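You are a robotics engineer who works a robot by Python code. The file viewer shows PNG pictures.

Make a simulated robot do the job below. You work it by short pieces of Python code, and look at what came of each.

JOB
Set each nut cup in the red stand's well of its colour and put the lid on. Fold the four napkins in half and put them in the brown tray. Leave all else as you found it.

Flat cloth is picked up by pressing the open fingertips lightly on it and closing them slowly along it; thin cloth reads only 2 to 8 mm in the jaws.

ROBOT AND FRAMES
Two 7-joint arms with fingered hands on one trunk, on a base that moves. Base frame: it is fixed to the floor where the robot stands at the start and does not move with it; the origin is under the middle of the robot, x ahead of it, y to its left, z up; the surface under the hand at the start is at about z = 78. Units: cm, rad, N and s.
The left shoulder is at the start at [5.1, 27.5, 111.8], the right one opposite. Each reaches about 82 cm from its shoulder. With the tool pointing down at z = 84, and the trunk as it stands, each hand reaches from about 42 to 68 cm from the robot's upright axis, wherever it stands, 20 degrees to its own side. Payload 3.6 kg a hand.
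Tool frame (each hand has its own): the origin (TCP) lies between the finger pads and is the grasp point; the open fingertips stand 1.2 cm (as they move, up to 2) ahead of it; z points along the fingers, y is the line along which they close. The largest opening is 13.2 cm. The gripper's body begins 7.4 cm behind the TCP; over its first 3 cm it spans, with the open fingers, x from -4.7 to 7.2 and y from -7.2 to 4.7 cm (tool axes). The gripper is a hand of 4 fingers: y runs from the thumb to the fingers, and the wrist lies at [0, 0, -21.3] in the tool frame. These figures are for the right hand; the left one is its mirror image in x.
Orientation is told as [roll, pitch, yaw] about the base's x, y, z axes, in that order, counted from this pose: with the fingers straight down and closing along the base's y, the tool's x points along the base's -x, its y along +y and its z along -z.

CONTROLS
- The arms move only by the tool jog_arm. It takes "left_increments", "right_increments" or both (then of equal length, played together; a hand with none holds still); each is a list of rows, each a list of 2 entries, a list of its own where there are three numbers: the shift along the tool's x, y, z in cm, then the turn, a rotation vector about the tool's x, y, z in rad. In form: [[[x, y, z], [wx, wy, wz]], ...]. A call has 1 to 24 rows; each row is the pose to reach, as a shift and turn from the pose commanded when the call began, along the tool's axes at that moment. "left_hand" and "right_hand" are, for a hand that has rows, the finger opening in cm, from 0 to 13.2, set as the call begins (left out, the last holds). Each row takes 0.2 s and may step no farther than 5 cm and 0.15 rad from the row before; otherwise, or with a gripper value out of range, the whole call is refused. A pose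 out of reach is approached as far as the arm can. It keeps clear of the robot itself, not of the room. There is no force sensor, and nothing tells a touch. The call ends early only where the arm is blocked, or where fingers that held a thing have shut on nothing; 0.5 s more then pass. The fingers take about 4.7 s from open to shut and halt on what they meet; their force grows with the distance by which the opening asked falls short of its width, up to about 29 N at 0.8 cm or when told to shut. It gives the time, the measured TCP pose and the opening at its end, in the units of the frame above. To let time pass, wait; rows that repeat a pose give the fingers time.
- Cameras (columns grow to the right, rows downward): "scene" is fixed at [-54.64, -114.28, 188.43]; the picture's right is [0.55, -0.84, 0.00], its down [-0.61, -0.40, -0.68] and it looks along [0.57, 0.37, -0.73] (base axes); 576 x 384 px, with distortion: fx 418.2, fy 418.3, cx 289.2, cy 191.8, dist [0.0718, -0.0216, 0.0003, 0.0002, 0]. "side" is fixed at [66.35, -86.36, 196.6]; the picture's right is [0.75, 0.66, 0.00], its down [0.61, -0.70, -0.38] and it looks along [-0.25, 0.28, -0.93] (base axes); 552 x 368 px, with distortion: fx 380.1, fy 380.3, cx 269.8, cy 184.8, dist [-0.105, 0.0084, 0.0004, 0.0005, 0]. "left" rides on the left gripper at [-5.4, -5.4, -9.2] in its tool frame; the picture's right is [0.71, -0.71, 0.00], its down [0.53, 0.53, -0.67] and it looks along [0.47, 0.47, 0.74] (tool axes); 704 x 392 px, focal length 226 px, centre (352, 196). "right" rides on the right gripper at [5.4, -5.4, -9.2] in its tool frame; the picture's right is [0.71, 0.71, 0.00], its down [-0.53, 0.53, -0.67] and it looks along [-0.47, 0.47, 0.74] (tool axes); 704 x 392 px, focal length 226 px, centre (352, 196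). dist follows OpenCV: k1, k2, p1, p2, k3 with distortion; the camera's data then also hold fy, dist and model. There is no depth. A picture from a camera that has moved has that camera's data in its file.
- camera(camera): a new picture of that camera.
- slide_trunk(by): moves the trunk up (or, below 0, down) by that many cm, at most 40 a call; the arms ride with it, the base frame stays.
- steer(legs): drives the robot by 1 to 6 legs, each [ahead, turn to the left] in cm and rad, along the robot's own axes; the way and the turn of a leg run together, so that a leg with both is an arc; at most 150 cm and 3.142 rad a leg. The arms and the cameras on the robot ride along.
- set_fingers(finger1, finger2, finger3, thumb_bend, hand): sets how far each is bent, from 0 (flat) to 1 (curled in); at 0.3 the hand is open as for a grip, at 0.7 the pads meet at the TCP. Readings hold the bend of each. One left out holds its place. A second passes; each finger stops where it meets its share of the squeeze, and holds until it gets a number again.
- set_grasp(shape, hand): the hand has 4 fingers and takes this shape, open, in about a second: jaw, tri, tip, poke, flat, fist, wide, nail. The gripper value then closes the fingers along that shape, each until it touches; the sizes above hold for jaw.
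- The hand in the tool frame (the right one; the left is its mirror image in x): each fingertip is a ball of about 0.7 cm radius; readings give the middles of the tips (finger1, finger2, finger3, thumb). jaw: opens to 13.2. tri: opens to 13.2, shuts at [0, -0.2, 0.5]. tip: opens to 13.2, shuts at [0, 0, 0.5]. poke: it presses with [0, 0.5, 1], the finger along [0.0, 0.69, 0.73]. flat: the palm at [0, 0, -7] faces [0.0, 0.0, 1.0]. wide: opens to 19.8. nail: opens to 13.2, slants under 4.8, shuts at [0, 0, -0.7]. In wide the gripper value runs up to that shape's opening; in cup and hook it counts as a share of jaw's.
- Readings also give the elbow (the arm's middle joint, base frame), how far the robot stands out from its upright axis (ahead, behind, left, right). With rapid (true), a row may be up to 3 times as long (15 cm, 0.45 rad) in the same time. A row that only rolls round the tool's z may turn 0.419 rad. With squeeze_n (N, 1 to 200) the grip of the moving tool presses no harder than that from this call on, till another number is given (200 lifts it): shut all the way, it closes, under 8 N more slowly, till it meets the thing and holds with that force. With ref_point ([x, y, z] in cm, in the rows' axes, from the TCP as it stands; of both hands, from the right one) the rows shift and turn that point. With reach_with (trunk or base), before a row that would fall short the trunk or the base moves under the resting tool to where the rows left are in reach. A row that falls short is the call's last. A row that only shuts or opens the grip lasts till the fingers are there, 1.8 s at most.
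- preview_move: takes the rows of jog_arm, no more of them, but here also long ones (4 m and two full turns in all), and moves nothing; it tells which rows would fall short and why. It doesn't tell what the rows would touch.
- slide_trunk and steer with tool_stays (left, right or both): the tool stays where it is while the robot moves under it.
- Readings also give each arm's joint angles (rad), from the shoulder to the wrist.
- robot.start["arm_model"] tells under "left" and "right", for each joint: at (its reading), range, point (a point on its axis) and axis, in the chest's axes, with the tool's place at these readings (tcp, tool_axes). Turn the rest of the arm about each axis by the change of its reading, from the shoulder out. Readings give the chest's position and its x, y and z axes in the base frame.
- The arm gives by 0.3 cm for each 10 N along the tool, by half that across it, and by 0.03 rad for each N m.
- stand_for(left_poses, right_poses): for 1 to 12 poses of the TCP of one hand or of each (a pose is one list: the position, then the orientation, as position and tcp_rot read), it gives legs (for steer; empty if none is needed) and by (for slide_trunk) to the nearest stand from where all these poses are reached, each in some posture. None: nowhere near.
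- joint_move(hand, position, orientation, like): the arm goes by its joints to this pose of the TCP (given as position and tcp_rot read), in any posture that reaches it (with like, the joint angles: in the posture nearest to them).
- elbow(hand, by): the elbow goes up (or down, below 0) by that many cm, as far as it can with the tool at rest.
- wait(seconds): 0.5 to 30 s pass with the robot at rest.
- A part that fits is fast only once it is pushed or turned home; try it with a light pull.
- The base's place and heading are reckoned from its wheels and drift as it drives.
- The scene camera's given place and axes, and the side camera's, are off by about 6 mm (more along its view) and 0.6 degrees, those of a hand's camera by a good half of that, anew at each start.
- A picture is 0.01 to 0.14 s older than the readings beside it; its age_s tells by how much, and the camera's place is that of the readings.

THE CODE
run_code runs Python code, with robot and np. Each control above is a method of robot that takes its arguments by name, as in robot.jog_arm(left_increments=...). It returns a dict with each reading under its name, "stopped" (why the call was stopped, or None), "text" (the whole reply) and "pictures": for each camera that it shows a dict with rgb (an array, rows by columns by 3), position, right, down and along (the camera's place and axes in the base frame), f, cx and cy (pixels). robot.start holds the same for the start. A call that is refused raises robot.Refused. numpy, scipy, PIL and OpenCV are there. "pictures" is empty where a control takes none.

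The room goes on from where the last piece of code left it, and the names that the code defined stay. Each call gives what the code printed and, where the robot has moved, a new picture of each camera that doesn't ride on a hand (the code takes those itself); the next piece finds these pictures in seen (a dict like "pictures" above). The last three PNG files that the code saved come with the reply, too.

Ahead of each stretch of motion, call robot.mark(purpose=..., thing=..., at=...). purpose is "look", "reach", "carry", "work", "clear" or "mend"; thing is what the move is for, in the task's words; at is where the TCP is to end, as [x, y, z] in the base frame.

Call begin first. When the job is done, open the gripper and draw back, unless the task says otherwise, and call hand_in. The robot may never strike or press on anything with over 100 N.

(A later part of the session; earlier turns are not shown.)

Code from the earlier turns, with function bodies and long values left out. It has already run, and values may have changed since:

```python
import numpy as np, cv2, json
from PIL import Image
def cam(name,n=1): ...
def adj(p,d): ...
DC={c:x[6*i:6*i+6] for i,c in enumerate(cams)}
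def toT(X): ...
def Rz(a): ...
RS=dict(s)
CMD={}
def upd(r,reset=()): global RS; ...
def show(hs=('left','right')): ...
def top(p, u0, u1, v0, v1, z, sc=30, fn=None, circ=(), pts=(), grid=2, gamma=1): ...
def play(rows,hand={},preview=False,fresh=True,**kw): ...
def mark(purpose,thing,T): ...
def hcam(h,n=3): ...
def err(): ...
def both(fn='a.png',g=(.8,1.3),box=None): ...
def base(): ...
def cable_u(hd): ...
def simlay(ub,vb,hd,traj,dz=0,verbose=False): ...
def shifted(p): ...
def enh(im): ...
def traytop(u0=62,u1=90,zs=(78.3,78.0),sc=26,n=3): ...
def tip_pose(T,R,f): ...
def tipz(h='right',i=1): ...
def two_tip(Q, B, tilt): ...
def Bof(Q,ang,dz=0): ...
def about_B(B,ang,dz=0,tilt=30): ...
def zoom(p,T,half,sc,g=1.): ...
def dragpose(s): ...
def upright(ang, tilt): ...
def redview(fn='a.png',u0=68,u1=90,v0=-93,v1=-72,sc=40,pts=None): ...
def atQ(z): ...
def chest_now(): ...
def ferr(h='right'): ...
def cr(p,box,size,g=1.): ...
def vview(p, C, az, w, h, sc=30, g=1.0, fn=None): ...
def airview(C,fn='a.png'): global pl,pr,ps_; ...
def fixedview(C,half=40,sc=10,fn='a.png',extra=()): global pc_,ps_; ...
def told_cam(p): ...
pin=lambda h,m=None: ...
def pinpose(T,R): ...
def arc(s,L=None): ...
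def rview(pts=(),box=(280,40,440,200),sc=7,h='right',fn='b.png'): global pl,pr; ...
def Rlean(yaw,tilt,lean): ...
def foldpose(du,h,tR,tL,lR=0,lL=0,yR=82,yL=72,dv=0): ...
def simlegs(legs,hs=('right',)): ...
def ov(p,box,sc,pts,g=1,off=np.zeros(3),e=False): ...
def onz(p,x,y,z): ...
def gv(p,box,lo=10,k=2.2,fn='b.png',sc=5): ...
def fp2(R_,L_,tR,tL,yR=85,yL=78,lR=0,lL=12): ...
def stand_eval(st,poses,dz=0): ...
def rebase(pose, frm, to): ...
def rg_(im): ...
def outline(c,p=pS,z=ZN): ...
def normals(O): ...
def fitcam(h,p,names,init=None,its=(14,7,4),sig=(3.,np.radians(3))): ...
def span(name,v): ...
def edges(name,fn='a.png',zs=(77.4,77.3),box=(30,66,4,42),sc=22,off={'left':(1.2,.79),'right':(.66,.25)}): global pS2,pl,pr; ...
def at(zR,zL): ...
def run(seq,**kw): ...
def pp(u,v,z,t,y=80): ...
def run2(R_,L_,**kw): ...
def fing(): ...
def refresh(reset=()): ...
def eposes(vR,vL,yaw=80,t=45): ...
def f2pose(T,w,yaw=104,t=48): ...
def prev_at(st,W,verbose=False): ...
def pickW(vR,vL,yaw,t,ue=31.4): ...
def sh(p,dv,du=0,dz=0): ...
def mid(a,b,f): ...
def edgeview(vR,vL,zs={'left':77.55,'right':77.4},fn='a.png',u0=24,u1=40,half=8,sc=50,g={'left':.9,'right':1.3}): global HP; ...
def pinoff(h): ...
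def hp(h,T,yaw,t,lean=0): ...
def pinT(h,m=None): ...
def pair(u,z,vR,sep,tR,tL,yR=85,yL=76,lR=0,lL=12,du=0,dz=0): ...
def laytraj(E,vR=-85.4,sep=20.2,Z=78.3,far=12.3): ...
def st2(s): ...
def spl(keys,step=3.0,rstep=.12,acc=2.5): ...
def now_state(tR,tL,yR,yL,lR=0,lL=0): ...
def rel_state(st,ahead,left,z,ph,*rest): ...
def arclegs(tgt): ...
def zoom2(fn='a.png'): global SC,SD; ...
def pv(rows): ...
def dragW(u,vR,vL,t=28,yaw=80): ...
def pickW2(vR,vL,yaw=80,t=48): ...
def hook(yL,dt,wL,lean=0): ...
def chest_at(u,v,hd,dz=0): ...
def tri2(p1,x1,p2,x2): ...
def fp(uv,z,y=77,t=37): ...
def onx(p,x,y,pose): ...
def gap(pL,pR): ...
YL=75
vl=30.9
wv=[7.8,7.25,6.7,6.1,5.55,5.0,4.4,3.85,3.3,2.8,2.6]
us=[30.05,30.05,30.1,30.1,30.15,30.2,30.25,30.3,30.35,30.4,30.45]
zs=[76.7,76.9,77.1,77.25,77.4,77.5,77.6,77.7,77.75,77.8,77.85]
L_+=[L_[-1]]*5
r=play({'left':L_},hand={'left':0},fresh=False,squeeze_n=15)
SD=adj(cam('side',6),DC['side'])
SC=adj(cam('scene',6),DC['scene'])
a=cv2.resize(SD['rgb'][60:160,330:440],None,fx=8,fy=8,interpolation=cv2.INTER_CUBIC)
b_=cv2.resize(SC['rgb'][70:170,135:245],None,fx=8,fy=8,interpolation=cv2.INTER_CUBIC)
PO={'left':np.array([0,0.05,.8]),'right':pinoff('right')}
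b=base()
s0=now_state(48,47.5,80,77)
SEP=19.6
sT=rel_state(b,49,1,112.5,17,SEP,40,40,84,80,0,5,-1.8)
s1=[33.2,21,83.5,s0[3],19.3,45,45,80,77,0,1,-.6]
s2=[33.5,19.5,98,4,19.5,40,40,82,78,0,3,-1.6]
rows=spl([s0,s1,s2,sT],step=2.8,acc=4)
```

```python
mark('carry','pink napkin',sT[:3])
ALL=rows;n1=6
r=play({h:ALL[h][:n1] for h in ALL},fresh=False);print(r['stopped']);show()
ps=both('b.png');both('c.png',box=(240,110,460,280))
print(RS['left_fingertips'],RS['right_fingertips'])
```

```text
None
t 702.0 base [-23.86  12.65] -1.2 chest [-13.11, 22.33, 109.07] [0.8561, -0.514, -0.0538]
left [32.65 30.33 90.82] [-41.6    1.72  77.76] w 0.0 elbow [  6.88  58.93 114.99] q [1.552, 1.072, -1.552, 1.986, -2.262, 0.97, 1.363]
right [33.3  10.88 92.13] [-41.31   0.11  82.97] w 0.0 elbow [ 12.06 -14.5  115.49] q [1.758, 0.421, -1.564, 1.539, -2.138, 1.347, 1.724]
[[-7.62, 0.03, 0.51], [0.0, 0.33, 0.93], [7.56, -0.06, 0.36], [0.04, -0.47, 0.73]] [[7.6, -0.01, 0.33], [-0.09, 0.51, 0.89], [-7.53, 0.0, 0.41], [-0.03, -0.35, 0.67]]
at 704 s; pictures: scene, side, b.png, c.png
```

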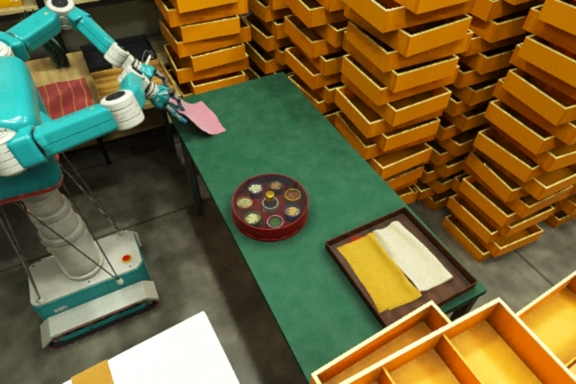

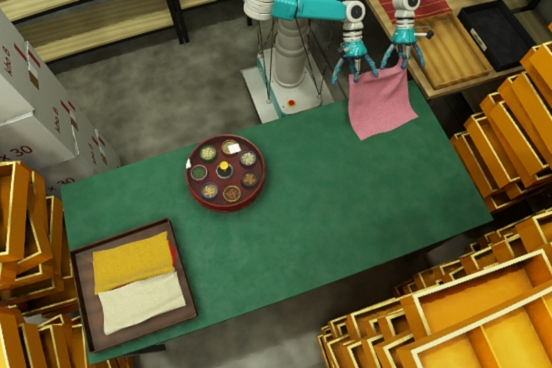

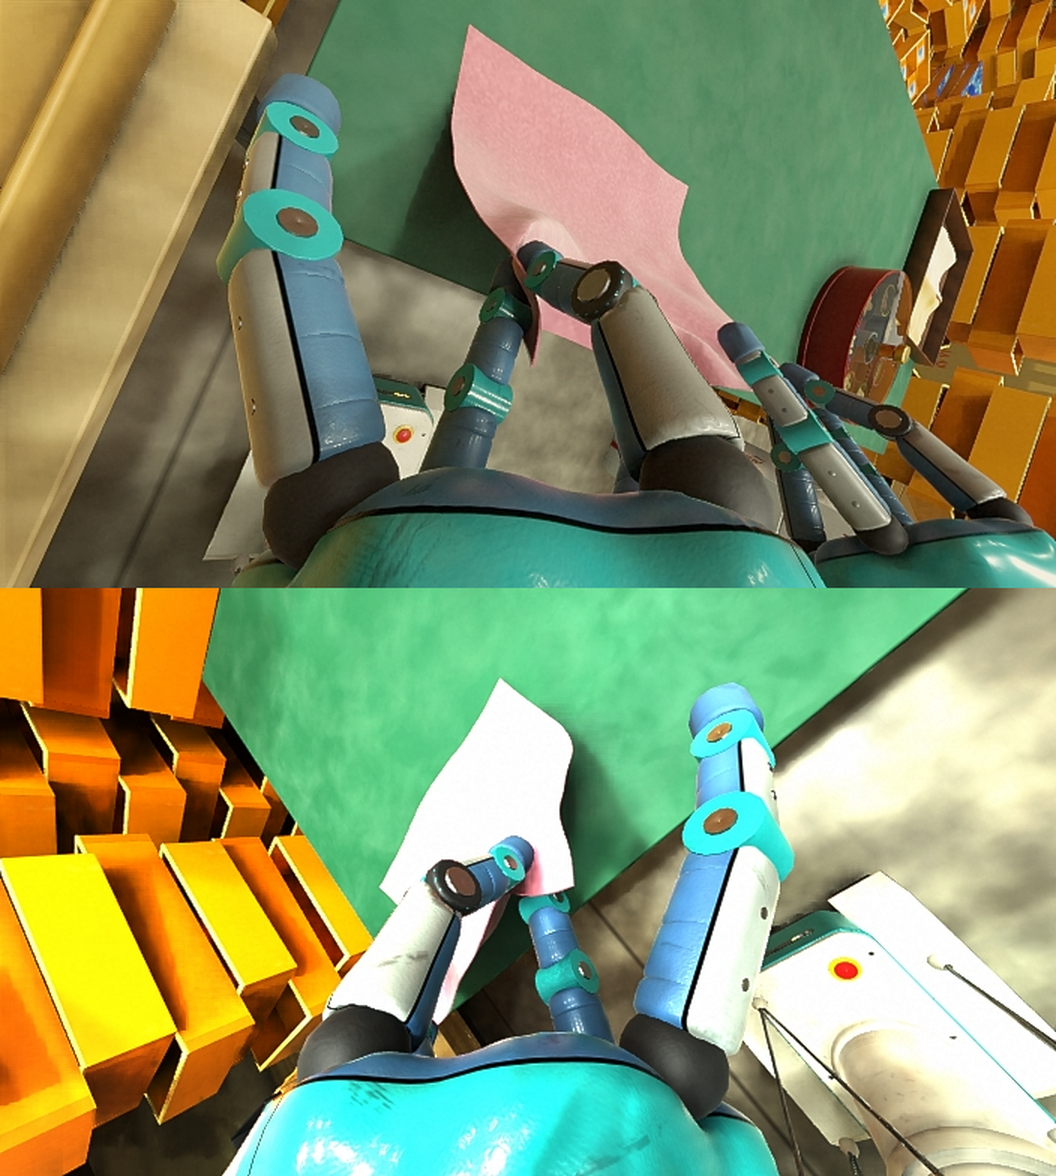

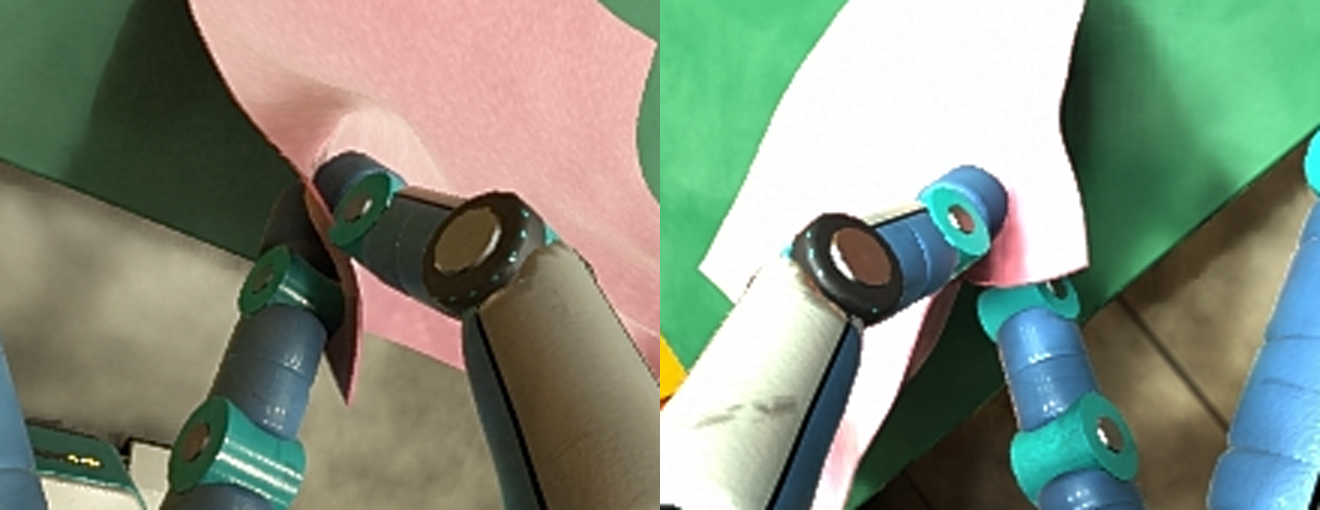

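```python
s_=now_state(41,41,83,78,0,2)
rest={h:ALL[h][n1:] for h in ALL}
rest={h:[mid(CMD[h],rest[h][0],.3),mid(CMD[h],rest[h][0],.9)]+[mid(rest[h][i],rest[h][i+1],.75) for i in range(0,3)]+rest[h][4:] for h in rest}
print([pinT('right',p).round(1).tolist() for p in rest['right']])
r=play(rest,fresh=False);print(r['stopped']);show()
PO={h:pinoff(h) for h in PO};print(PO)
ps=both('b.png')
def keysP(E,VM,Z=78.9):
    return [[E-1.4,VM,Z+25,0,SEP,45,48,84,76,0,12,-1.8],[E+12.3,VM,Z+11.0,0,SEP,52,53,82,75,0,14,-1.5],[E+3.2,VM,Z+2.1,-5,SEP,35,32,88,78,-8,13,.3]]
for st in [(13.5,-37,-17),(13.5,-40,-17),(12.5,-37,-22),(14.5,-40,-12),(14.5,-37,-14),(13.5,-42,-14)]:
    Ps=[st2(k) for k in keysP(71.5,-75.5)];tr={h:[rebase(CMD[h],base(),st)]+[p[h] for p in Ps] for h in('left','right')}
    print(st,round(32.2-cable_u(st[2])-st[0],1),simlay(*st,tr))
```

```text
[[33.8, 10.7, 92.3], [33.9, 10.4, 93.9], [34.1, 10.1, 96.2], [34.2, 9.6, 98.9], [33.9, 8.9, 101.5], [33.1, 7.9, 104.4], [32.1, 6.9, 106.5], [31.0, 5.9, 108.3], [29.8, 4.9, 110.1], [28.8, 4.1, 111.3], [28.2, 3.5, 112.1], [27.8, 3.2, 112.5]]
None
t 709.0 base [-23.86  12.65] -1.2 chest [-13.11, 22.33, 108.96] [0.8561, -0.5139, -0.0544]
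left [ 22.02  22.06 111.36] [-39.99   3.61  92.66] w 0.0 elbow [  6.09  51.29 128.  ] q [2.065, 0.937, -1.335, 2.073, -1.703, 1.515, 1.695]
right [ 27.41   3.14 113.17] [-39.71   0.    99.87] w 0.0 elbow [  5.76 -26.78 126.29] q [1.995, 0.92, -1.297, 1.855, -1.707, 1.393, 1.239]
{'left': array([ 0.  , -0.07,  0.83]), 'right': array([0.  , 0.08, 0.78])}
(13.5, -37, -17) 2.4 {'right': (np.float64(0.0), array([1.85, 1.45, 0.52, 1.03]), np.float64(-90.9)), 'left': (np.float64(2.69), array([2.08, 1.12, 0.35, 0.39]), np.float64(-33.4))}
(13.5, -40, -17) 2.4 {'right': (np.float64(0.0), array([1.85, 1.51, 0.66, 1.09]), np.float64(-93.3)), 'left': (np.float64(0.0), array([2.08, 1.29, 0.5 , 0.57]), np.float64(-33.5))}
(12.5, -37, -22) 2.6 {'right': (np.float64(3.63), array([1.85, 1.25, 0.17, 0.05]), np.float64(-88.6)), 'left': (np.float64(0.0), array([2.08, 1.23, 0.36, 0.45]), np.float64(-33.9))}
(14.5, -40, -12) 2.3 {'right': (np.float64(0.0), array([1.85, 1.68, 1.01, 1.32]), np.float64(-95.0)), 'left': (np.float64(1.84), array([2.08, 1.19, 0.36, 0.29]), np.float64(-35.6))}
(14.5, -37, -14) 1.9 {'right': (np.float64(0.0), array([1.85, 1.57, 0.85, 1.21]), np.float64(-92.1)), 'left': (np.float64(3.21), array([2.08, 1.06, 0.13, 0.35]), np.float64(-34.0))}
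(13.5, -42, -14) 2.9 {'right': (np.float64(0.0), array([1.85, 1.62, 0.89, 1.23]), np.float64(-95.7)), 'left': (np.float64(0.0), array([2.08, 1.31, 0.49, 0.58]), np.float64(-34.0))}
at 710 s; pictures: scene, side, b.png
```

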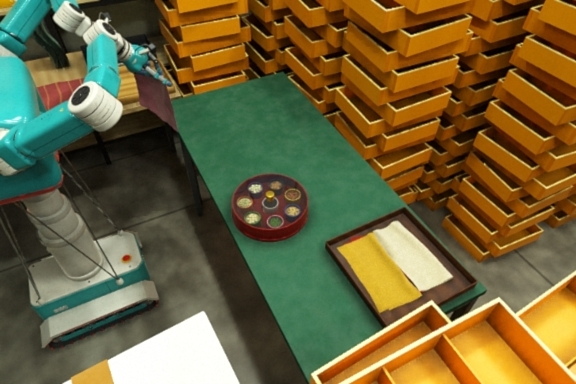

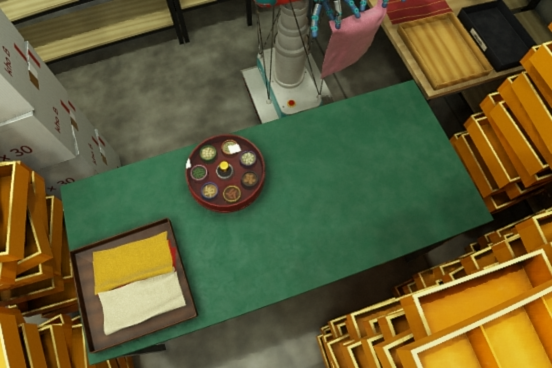

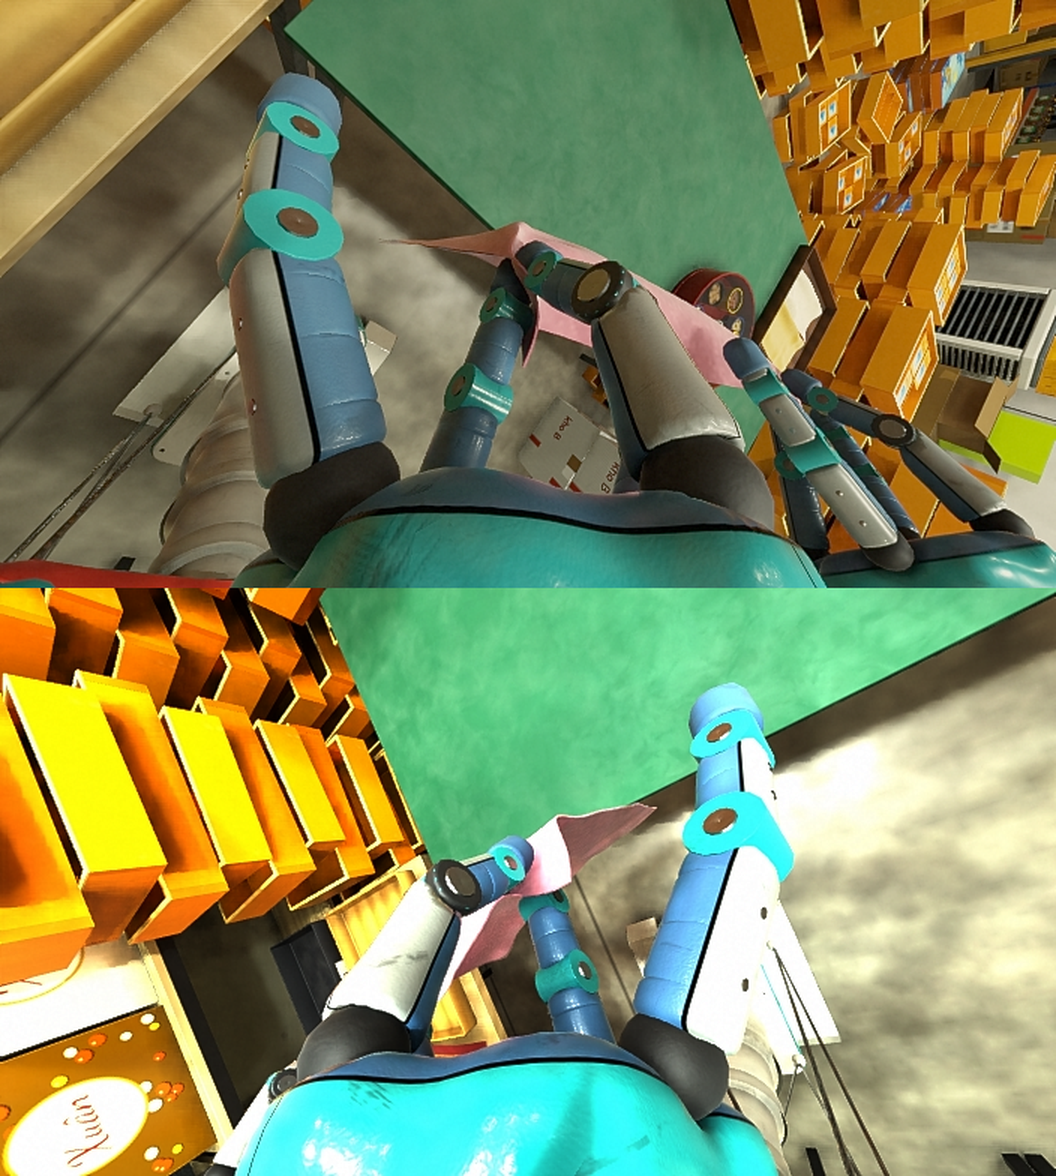

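```python
def clr(tgt,dr=(.4,1.35)):
    legs=arclegs((tgt[0]-dr[0],tgt[1]-dr[1],tgt[2]));u,v,h=base();h=np.radians(h);e=Rz(-h)@(toT(np.array(RS['right_elbow']))-[u,v,0]);h+=legs[0][1];L,a=legs[1];m=99
    for k in range(40):
        ch_=L/40*np.sinc(a/40/2/np.pi);u+=ch_*np.cos(h+a/80);v+=ch_*np.sin(h+a/80);h+=a/40;p=Rz(h)@e+[u+dr[0],v+dr[1],0]
        m=min(m,np.hypot(max(p[0]-13,0),max(p[1]+91.5,0)))
    return round(m,1)
for E_ in (70,71):
  for st in [(13,-37.5,-19),(13.5,-37.5,-17),(13,-36,-20),(13,-39,-18),(14,-38,-18)]:
    Ps=[st2(k) for k in keysP(E_,-75.5)];tr={h:[rebase(CMD[h],base(),st)]+[p[h] for p in Ps] for h in('left','right')}
    o=simlay(*st,tr);print(E_,st,'cable',round(32.2-cable_u(st[2])-st[0],1),'box',clr(st),[(float(o[h][0]),o[h][1][1:].tolist(),float(o[h][2])) for h in o])
```

```text
70 (13, -37.5, -19) cable 2.6 box 8.9 [(0.0, [1.46, 0.55, 1.04], -91.2), (0.0, [1.24, 0.46, 0.52], -33.2)]
70 (13.5, -37.5, -17) cable 2.4 box 9.2 [(0.0, [1.54, 0.76, 1.15], -92.0), (0.03, [1.2, 0.19, 0.36], -35.2)]
70 (13, -36, -20) cable 2.4 box 10.3 [(0.01, [1.4, 0.21, 0.96], -89.6), (0.08, [1.19, 0.19, 0.31], -34.8)]
70 (13, -39, -18) cable 2.7 box 7.5 [(0.0, [1.52, 0.69, 1.11], -92.7), (0.0, [1.3, 0.59, 0.63], -32.7)]
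70 (14, -38, -18) cable 1.7 box 8.8 [(0.0, [1.55, 0.77, 1.16], -92.4), (0.0, [1.28, 0.58, 0.62], -32.5)]
71 (13, -37.5, -19) cable 2.6 box 8.9 [(0.01, [1.41, 0.2, 0.96], -90.7), (0.13, [1.21, 0.19, 0.33], -35.4)]
71 (13.5, -37.5, -17) cable 2.4 box 9.2 [(0.0, [1.49, 0.63, 1.08], -91.6), (1.36, [1.17, 0.32, 0.28], -35.0)]
71 (13, -36, -20) cable 2.4 box 10.3 [(2.06, [1.35, 0.38, 0.88], -89.1), (1.47, [1.15, 0.32, 0.3], -34.4)]
71 (13, -39, -18) cable 2.7 box 7.5 [(0.0, [1.47, 0.54, 1.04], -92.2), (0.0, [1.26, 0.44, 0.52], -33.7)]
71 (14, -38, -18) cable 1.7 box 8.8 [(0.0, [1.5, 0.65, 1.09], -91.9), (0.0, [1.24, 0.44, 0.5], -33.4)]
at 710 s; pictures: none, as the robot has not moved
```

```python
legs=arclegs((12,-37.8,-18.5));print(legs);simlegs(legs)
mark('carry','pink napkin',[58.8,-52.4,112.5])
r=upd(robot.steer(legs=legs),('left','right'));print(r['stopped']);show()
zoom2();ps=both('b.png')
Image.fromarray(np.hstack([top(ps[0],50,94,-100,-56,80.6,20,None,grid=2,gamma=.9),top(ps[1],50,94,-100,-56,80.6,20,None,grid=2,gamma=1.4)])).save('c.png')
```

```text
[[0.0, -1.5619360864759158], [66.1893878205485, 1.2599076184491023]]
-23.9 12.7 -45.9 lim 11.7 [[-30.6, -36.2, 126.3]]
-23.9 12.7 -90.7 lim 16.7 [[-63.0, -17.3, 126.3]]
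-14.1 -18.4 -54.6 lim 11.8 [[-28.1, -65.7, 126.3]]
12.0 -37.8 -18.5 lim 14.2 [[28.6, -84.3, 126.3]]
None
t 718.2 base [ 11.77 -43.36] -21.5 chest [-10.62, -44.22, 108.95] [0.6234, -0.78, -0.0542]
left [ 57.91 -50.45 111.34] [-40.16   3.78  72.14] w 0.0 elbow [ 53.23 -17.43 127.9 ] q [2.061, 0.939, -1.332, 2.077, -1.709, 1.513, 1.698]
right [ 56.36 -70.02 113.17] [-39.94   0.    79.25] w 0.0 elbow [ 25.63 -90.48 126.3 ] q [1.995, 0.918, -1.295, 1.855, -1.714, 1.395, 1.244]
at 720 s; pictures: scene, side, a.png, b.png, c.png
```

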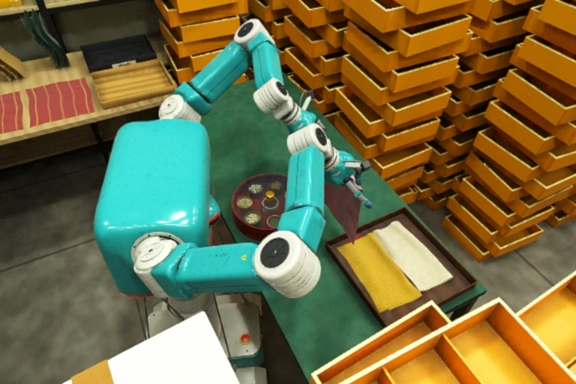

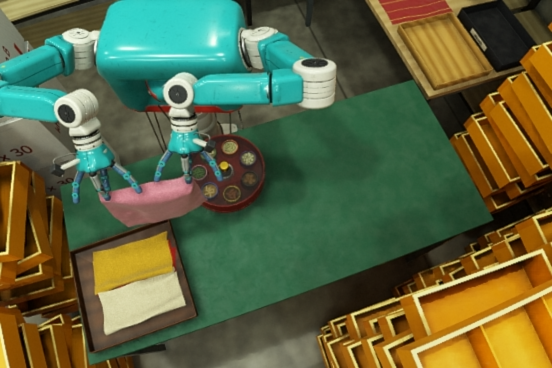

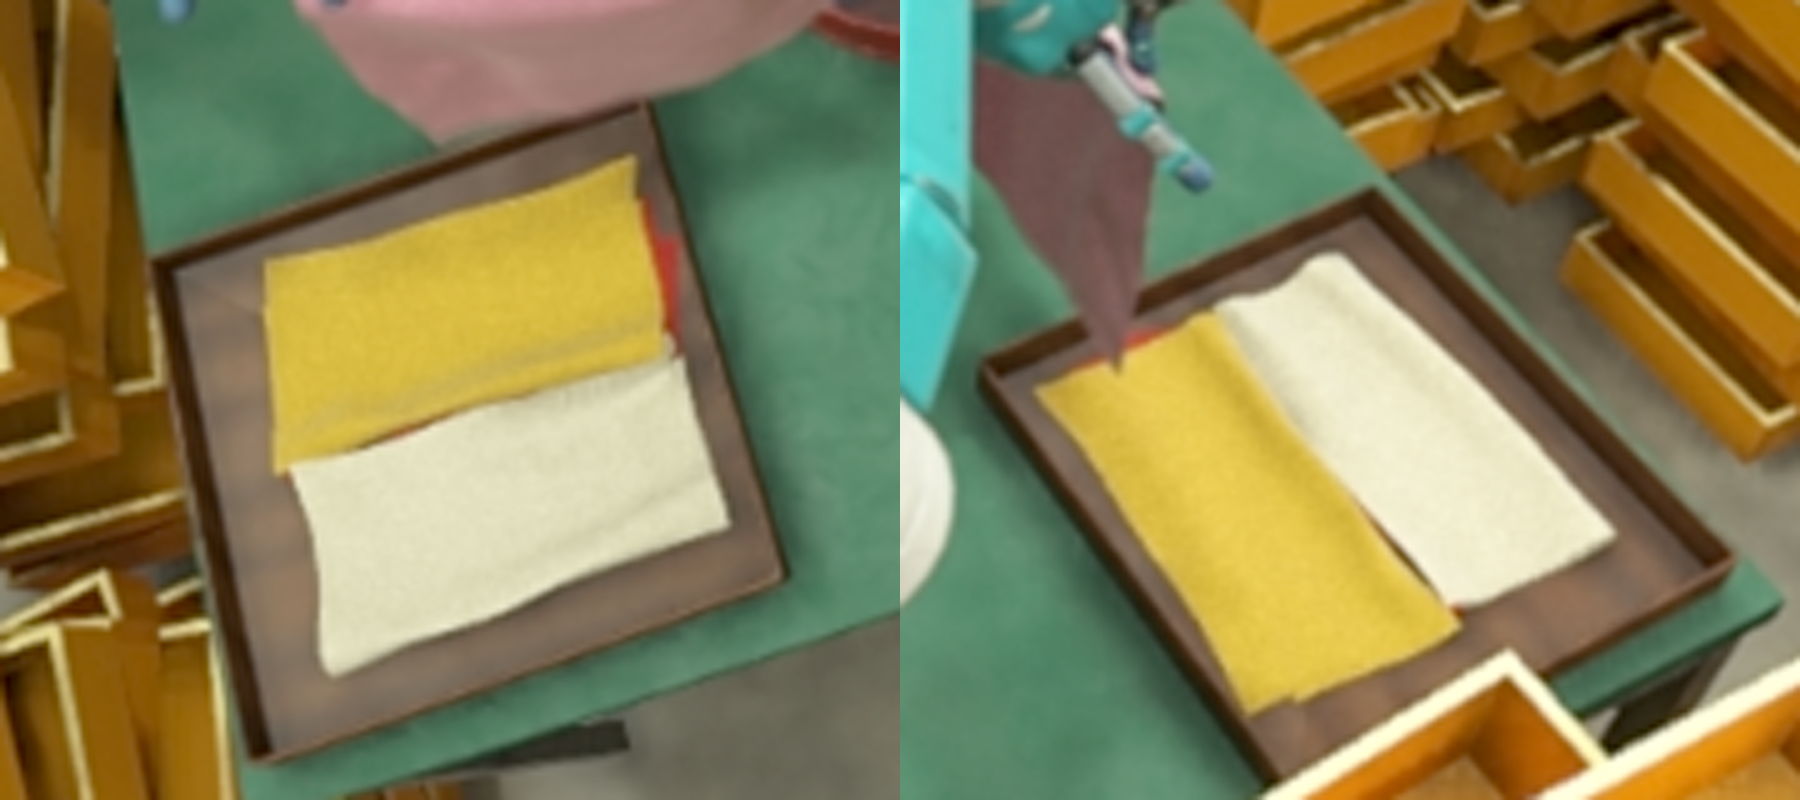

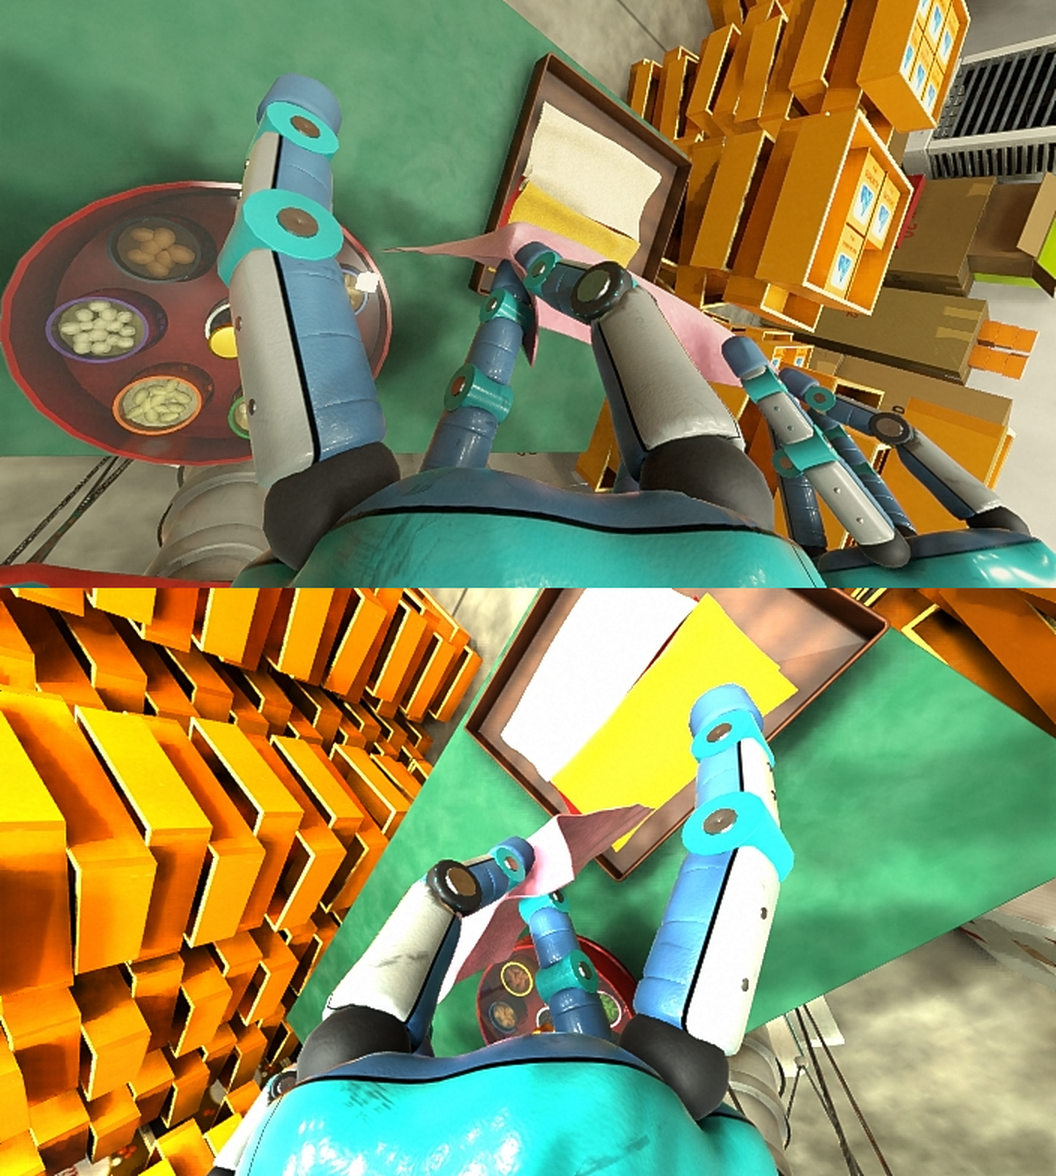

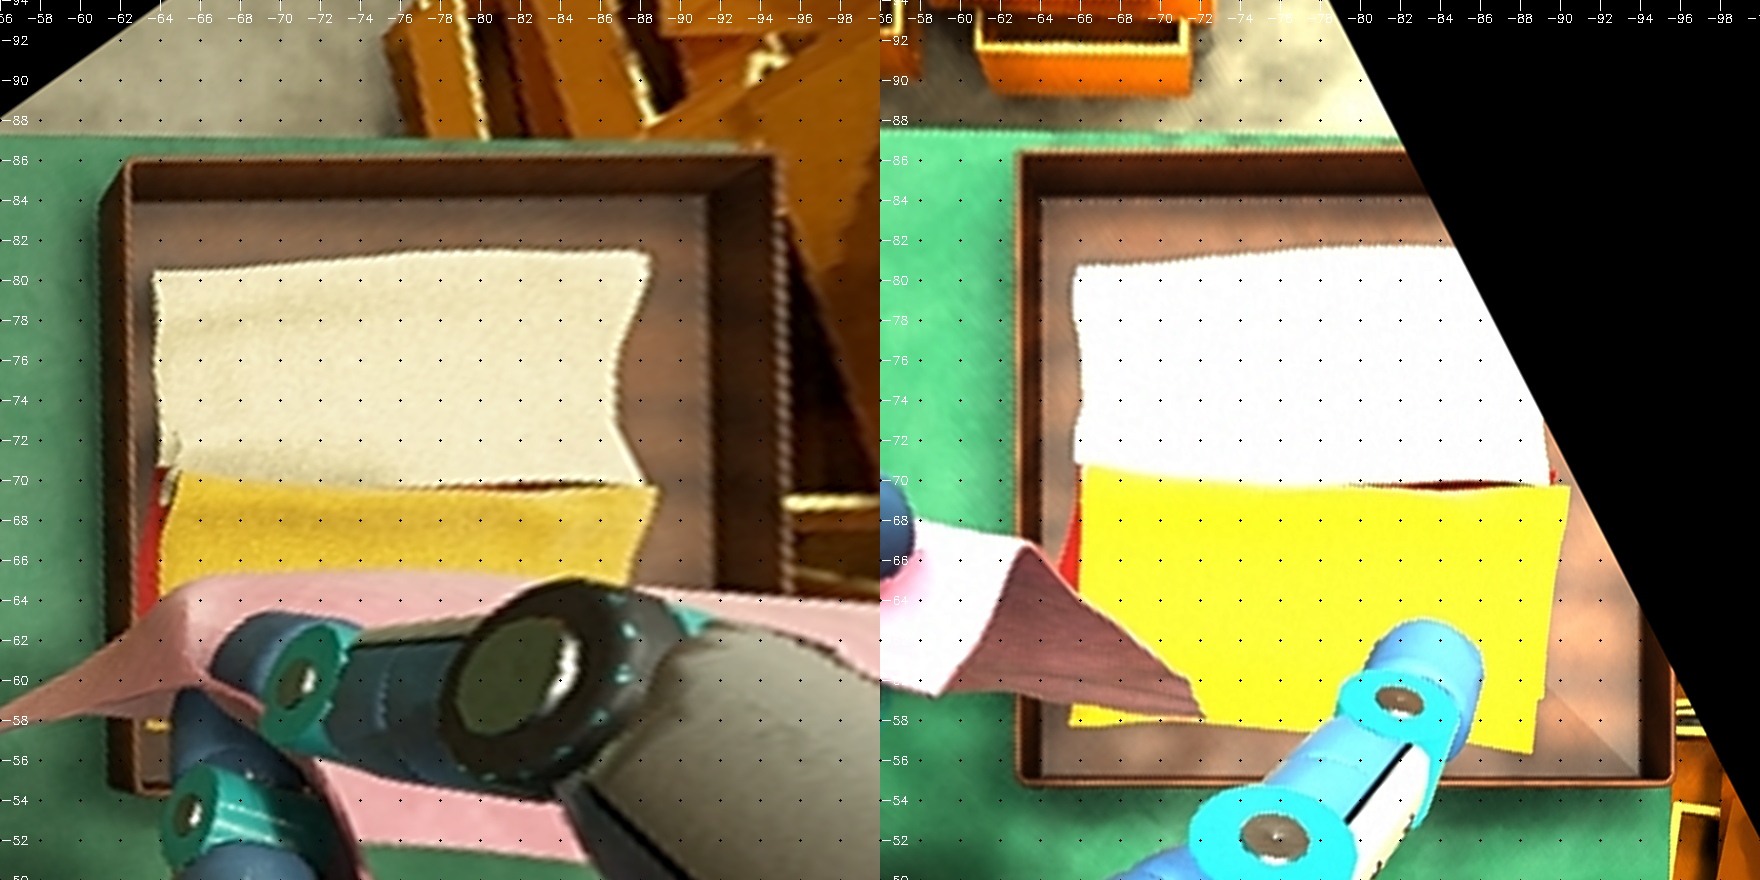

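```python
b=base();s0=now_state(40,40,84+b[2]+17,80+b[2]+17,0,5);print(np.round(s0,1))
for E_,VM in ((68.5,-77.3),(69.5,-77.3),(70.3,-77.3)):
    ks=[s0,[E_-4,-69,110.5,-2,SEP,42,44,84,78,0,9,-1.8]]+keysP(E_,VM);Ps=[st2(k) for k in ks];tr={h:[p[h] for p in Ps] for h in('left','right')}
    print(E_,VM,simlay(*b,tr,verbose=E_==69.5))
ps=[hcam('left',2),hcam('right',2)]
print('L corner',[onz(ps[0],383/1.5,250/1.5,z) for z in(86,88,90)],'R corner',[onz(ps[1],650/1.5,(806-588)/1.5,z) for z in(86,88,90)])
print('scene R',[onz(SC,310+(1118-900)/5,170+375/5,z) for z in(86,88,90)],'side R',[onz(SD,40+440/5,200+143/5,z) for z in(86,88,90)])
```

```text
[ 57.6 -60.4 112.5  -4.9  19.5  40.   40.   84.4  80.4   0.    5.   -1.8]
68.5 -77.3 {'right': (np.float64(0.0), array([1.85, 1.59, 1.48, 0.57, 1.04]), np.float64(-95.6)), 'left': (np.float64(0.0), array([2.08, 1.77, 1.52, 0.99, 1.02]), np.float64(-32.9))}
right [ 56.36 -70.02 113.17] 0.0 [ 1.99  0.91 -1.3   1.85 -1.72  1.39  1.25] [ 25.8  -90.65 126.22]
right [ 64.7  -78.73 111.13] 0.0 [ 1.85  0.92 -1.33  1.54 -1.77  1.19  0.88] [ 26.55 -92.23 122.52]
right [ 67.61 -87.05 104.51] 0.0 [ 1.67  0.97 -1.35  1.43 -1.82  0.95  0.68] [ 25.38 -95.06 117.89]
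right [ 81.24 -87.02  90.44] 0.0 [ 1.51  0.28 -1.28  0.3  -1.7   0.55  0.13] [ 36.33 -79.67 107.  ]
right [ 71.48 -86.91  81.68] 0.0 [ 1.45  0.56 -1.55  0.96 -1.97  0.82  0.74] [ 32.63 -87.92 107.19]
left [ 57.91 -50.45 111.34] 0.0 [ 2.05  0.95 -1.33  2.08 -1.71  1.51  1.7 ] [ 53.12 -17.41 127.79]
left [ 65.27 -58.93 109.24] 0.0 [ 1.97  0.75 -1.41  1.74 -1.91  1.34  1.56] [ 54.64 -23.35 124.63]
left [ 67.51 -67.18 102.59] 0.0 [ 1.87  0.5  -1.49  1.49 -2.12  1.18  1.61] [ 54.67 -30.4  119.84]
left [ 81.19 -67.13  88.83] 0.0 [ 1.58  0.34 -1.61  0.93 -2.32  0.69  1.43] [ 55.03 -32.49 108.99]
left [ 73.14 -67.22  81.95] 0.0 [ 1.54  0.3  -1.56  0.96 -1.93  0.83  1.2 ] [ 54.54 -33.21 107.37]
69.5 -77.3 {'right': (np.float64(0.0), array([1.85, 1.54, 1.43, 0.3 , 0.96]), np.float64(-95.1)), 'left': (np.float64(0.0), array([2.08, 1.74, 1.49, 0.93, 0.96]), np.float64(-33.2))}
70.3 -77.3 {'right': (np.float64(2.78), array([1.85, 1.5 , 1.39, 0.08, 0.05]), np.float64(-94.6)), 'left': (np.float64(0.0), array([2.08, 1.72, 1.46, 0.88, 0.91]), np.float64(-33.5))}
L corner [array([ 56.37, -49.74,  86.  ]), array([ 56.47, -49.44,  88.  ]), array([ 56.58, -49.14,  90.  ])] R corner [array([ 58.03, -72.52,  86.  ]), array([ 57.8 , -72.66,  88.  ]), array([ 57.57, -72.81,  90.  ])]
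scene R [array([ 61.55, -68.88,  86.  ]), array([ 60.55, -69.99,  88.  ]), array([ 59.54, -71.11,  90.  ])] side R [array([ 58.38, -72.38,  86.  ]), array([ 59.15, -71.82,  88.  ]), array([ 59.91, -71.26,  90.  ])]
at 723 s; pictures: none, as the robot has not moved
```

```python
a=cv2.resize(SD['rgb'][160:250,80:230],None,fx=8,fy=8,interpolation=cv2.INTER_CUBIC);Image.fromarray((255*(a/255.)**.7).astype(np.uint8)).save('a.png')
E_=69.3;VM=-77.0;Z=79.2
for tR,yR,lR in((30,80,-6),(26,80,-8),(34,78,-6)):
  for tf,yf in((54,82),(56,78),(54,86)):
    ks=[s0,[E_-3,-68,110.5,-4,SEP,34,42,82,78,-3,8,-1.8],[E_-.3,VM,Z+24.3,-4,SEP,tR,42,yR+4,78,lR,11,-1.8],[E_+12.3,VM,Z+10.6,0,SEP,tf,52,yf,75,0,13,-1.6],[E_+3.2,VM,Z+2.1,-5,SEP,35,32,88,78,-8,13,.3]];Ps=[st2(k) for k in ks];tr={h:[p[h] for p in Ps] for h in('left','right')}
    o=simlay(*b,tr);print(tR,yR,lR,tf,yf,[(float(o[h][0]),o[h][1][1:].tolist(),float(o[h][2])) for h in o])
```

```text
30 80 -6 54 82 [(0.0, [1.35, 1.12, 0.5, 0.99], -90.7), (0.0, [1.71, 1.37, 0.94, 1.0], -32.7)]
30 80 -6 56 78 [(0.0, [1.35, 1.12, 0.58, 0.99], -90.7), (0.0, [1.71, 1.37, 0.94, 1.0], -32.7)]
30 80 -6 54 86 [(0.0, [1.35, 1.12, 0.46, 0.99], -90.7), (0.0, [1.71, 1.37, 0.94, 1.0], -32.7)]
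26 80 -8 54 82 [(0.0, [1.35, 1.0, 0.5, 0.99], -90.7), (0.0, [1.71, 1.37, 0.94, 1.0], -32.7)]
26 80 -8 56 78 [(0.0, [1.35, 1.0, 0.58, 0.99], -90.7), (0.0, [1.71, 1.37, 0.94, 1.0], -32.7)]
26 80 -8 54 86 [(0.0, [1.35, 1.0, 0.46, 0.99], -90.7), (0.0, [1.71, 1.37, 0.94, 1.0], -32.7)]
34 78 -6 54 82 [(0.0, [1.35, 1.21, 0.5, 0.99], -90.7), (0.0, [1.71, 1.37, 0.94, 1.0], -32.7)]
34 78 -6 56 78 [(0.0, [1.35, 1.21, 0.58, 0.99], -90.7), (0.0, [1.71, 1.37, 0.94, 1.0], -32.7)]
34 78 -6 54 86 [(0.0, [1.35, 1.21, 0.46, 0.99], -90.7), (0.0, [1.71, 1.37, 0.94, 1.0], -32.7)]
at 723 s; pictures: a.png
```

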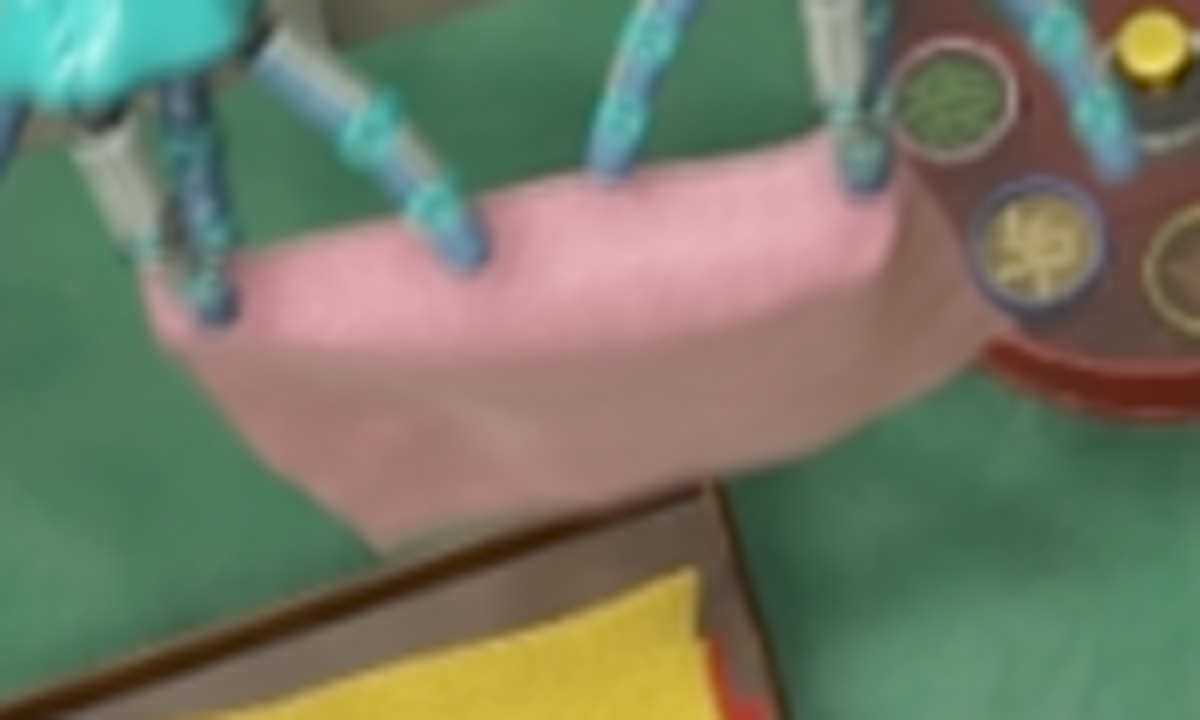

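```python
print('side L',[onz(SD,80+1012/8,160+328/8,z) for z in(87,89,91)],'mid',[onz(SD,80+800/8,160+458/8,z) for z in(89,)])
E=69.3;VM=-76.8;Z=79.3
K1=[s0,[E-5,-66.5,111,-4.5,SEP,35,42,83,79,-3,8,-1.8],[E-.6,-75,107.3,-4,SEP,31,41,84,78,-6,10,-1.8],[E-.3,VM,Z+24.6,-4,SEP,30,41,84,78,-6,11,-1.8]]
K2=[K1[-1],[E+.1,VM,Z+23.0,-3,SEP,30,41,84,78,-6,11,-1.8],[E+1.3,VM,Z+21.6,-2,SEP,32,42,83,77,-6,11,-1.8],[E+4,VM,Z+19,-1,SEP,37,44,82,76,-5,11,-1.8],[E+12.5,VM,Z+10.4,0,SEP,55,52,80,75,0,13,-1.8]]
K3=[K2[-1],[E+9.5,VM,Z+9,-2,SEP,48,45,82,76,-2,13,-1.2],[E+5.8,VM,Z+6,-4,SEP,40,37,86,77,-6,13,-.4],[E+3.2,VM,Z+2.1,-5.5,SEP,35,32,88,78,-8,13,.3]]
rows=spl(K1,step=2.6,acc=4);r2=spl(K2,step=1.7);r3=spl(K3,step=1.6)
allr={h:rows[h]+r2[h]+r3[h] for h in rows};print(pv(allr));print(simlay(*b,{h:allr[h][::2] for h in allr}))
print(min(gap(a,b_) for a,b_ in zip(allr['left'],allr['right'])))
```

```text
side L [array([ 58.07, -47.16,  87.  ]), array([ 58.85, -47.05,  89.  ]), array([ 59.62, -46.95,  91.  ])] mid [array([ 61.17, -55.91,  89.  ])]
every row is in reach
{'right': (np.float64(0.0), array([1.83, 1.7 , 1.51, 1.34, 1.18, 1.11, 1.11, 1.1 , 1.05, 0.99, 0.92,
       0.82, 0.66, 0.51, 0.65, 0.81, 0.91, 0.97, 1.  ]), np.float64(-90.6)), 'left': (np.float64(0.0), array([2.06, 1.99, 1.84, 1.67, 1.48, 1.37, 1.36, 1.36, 1.32, 1.26, 1.19,
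       1.11, 1.  , 0.93, 0.96, 1.  , 1.01, 1.02, 1.01]), np.float64(-32.4))}
5.7
at 726 s; pictures: scene, side
```

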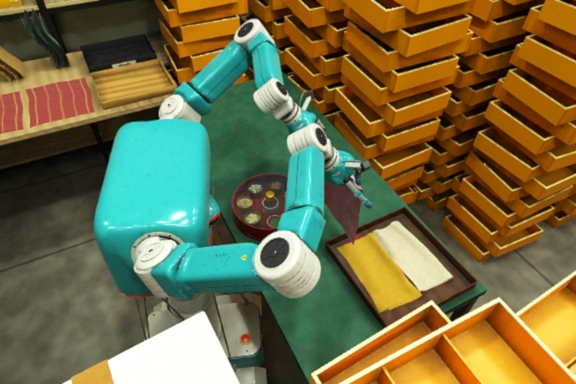

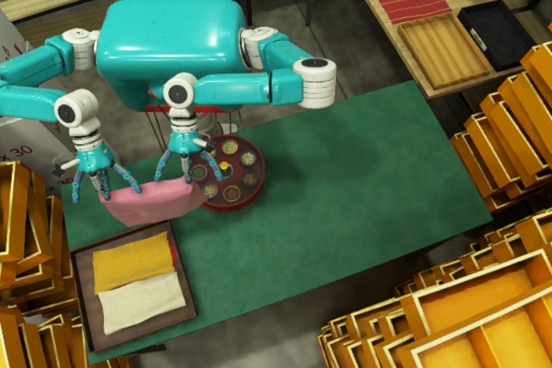

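```python
mark('carry','pink napkin',K1[-1][:3])
r=play(rows,fresh=False);print(r['stopped']);show();ps=both('b.png');zoom2()
ps=both('b.png')
Image.fromarray(np.hstack([top(ps[0],58,86,-82,-58,80.8,30,None,grid=2,gamma=.9),top(ps[1],58,86,-97,-73,80.8,30,None,grid=2,gamma=1.4)])).save('c.png')
print([toT(p['position']) for p in ps])
```

```text
None
t 729.3 base [ 11.76 -43.37] -21.5 chest [-10.62, -44.26, 108.93] [0.6235, -0.7799, -0.0546]
left [ 69.17 -66.68 102.67] [-41.6    8.14  66.76] w 0.0 elbow [ 54.8  -30.15 119.6 ] q [1.864, 0.496, -1.443, 1.358, -1.946, 1.168, 1.408]
right [ 68.05 -86.42 104.62] [-30.19   5.1   76.96] w 0.0 elbow [ 30.12 -89.65 119.41] q [1.782, 0.768, -1.379, 1.119, -1.688, 1.281, 0.593]
[array([ 70.07, -59.99, 112.19]), array([ 67.11, -91.02, 115.94])]
at 733 s; pictures: scene, side, a.png, b.png, c.png
```

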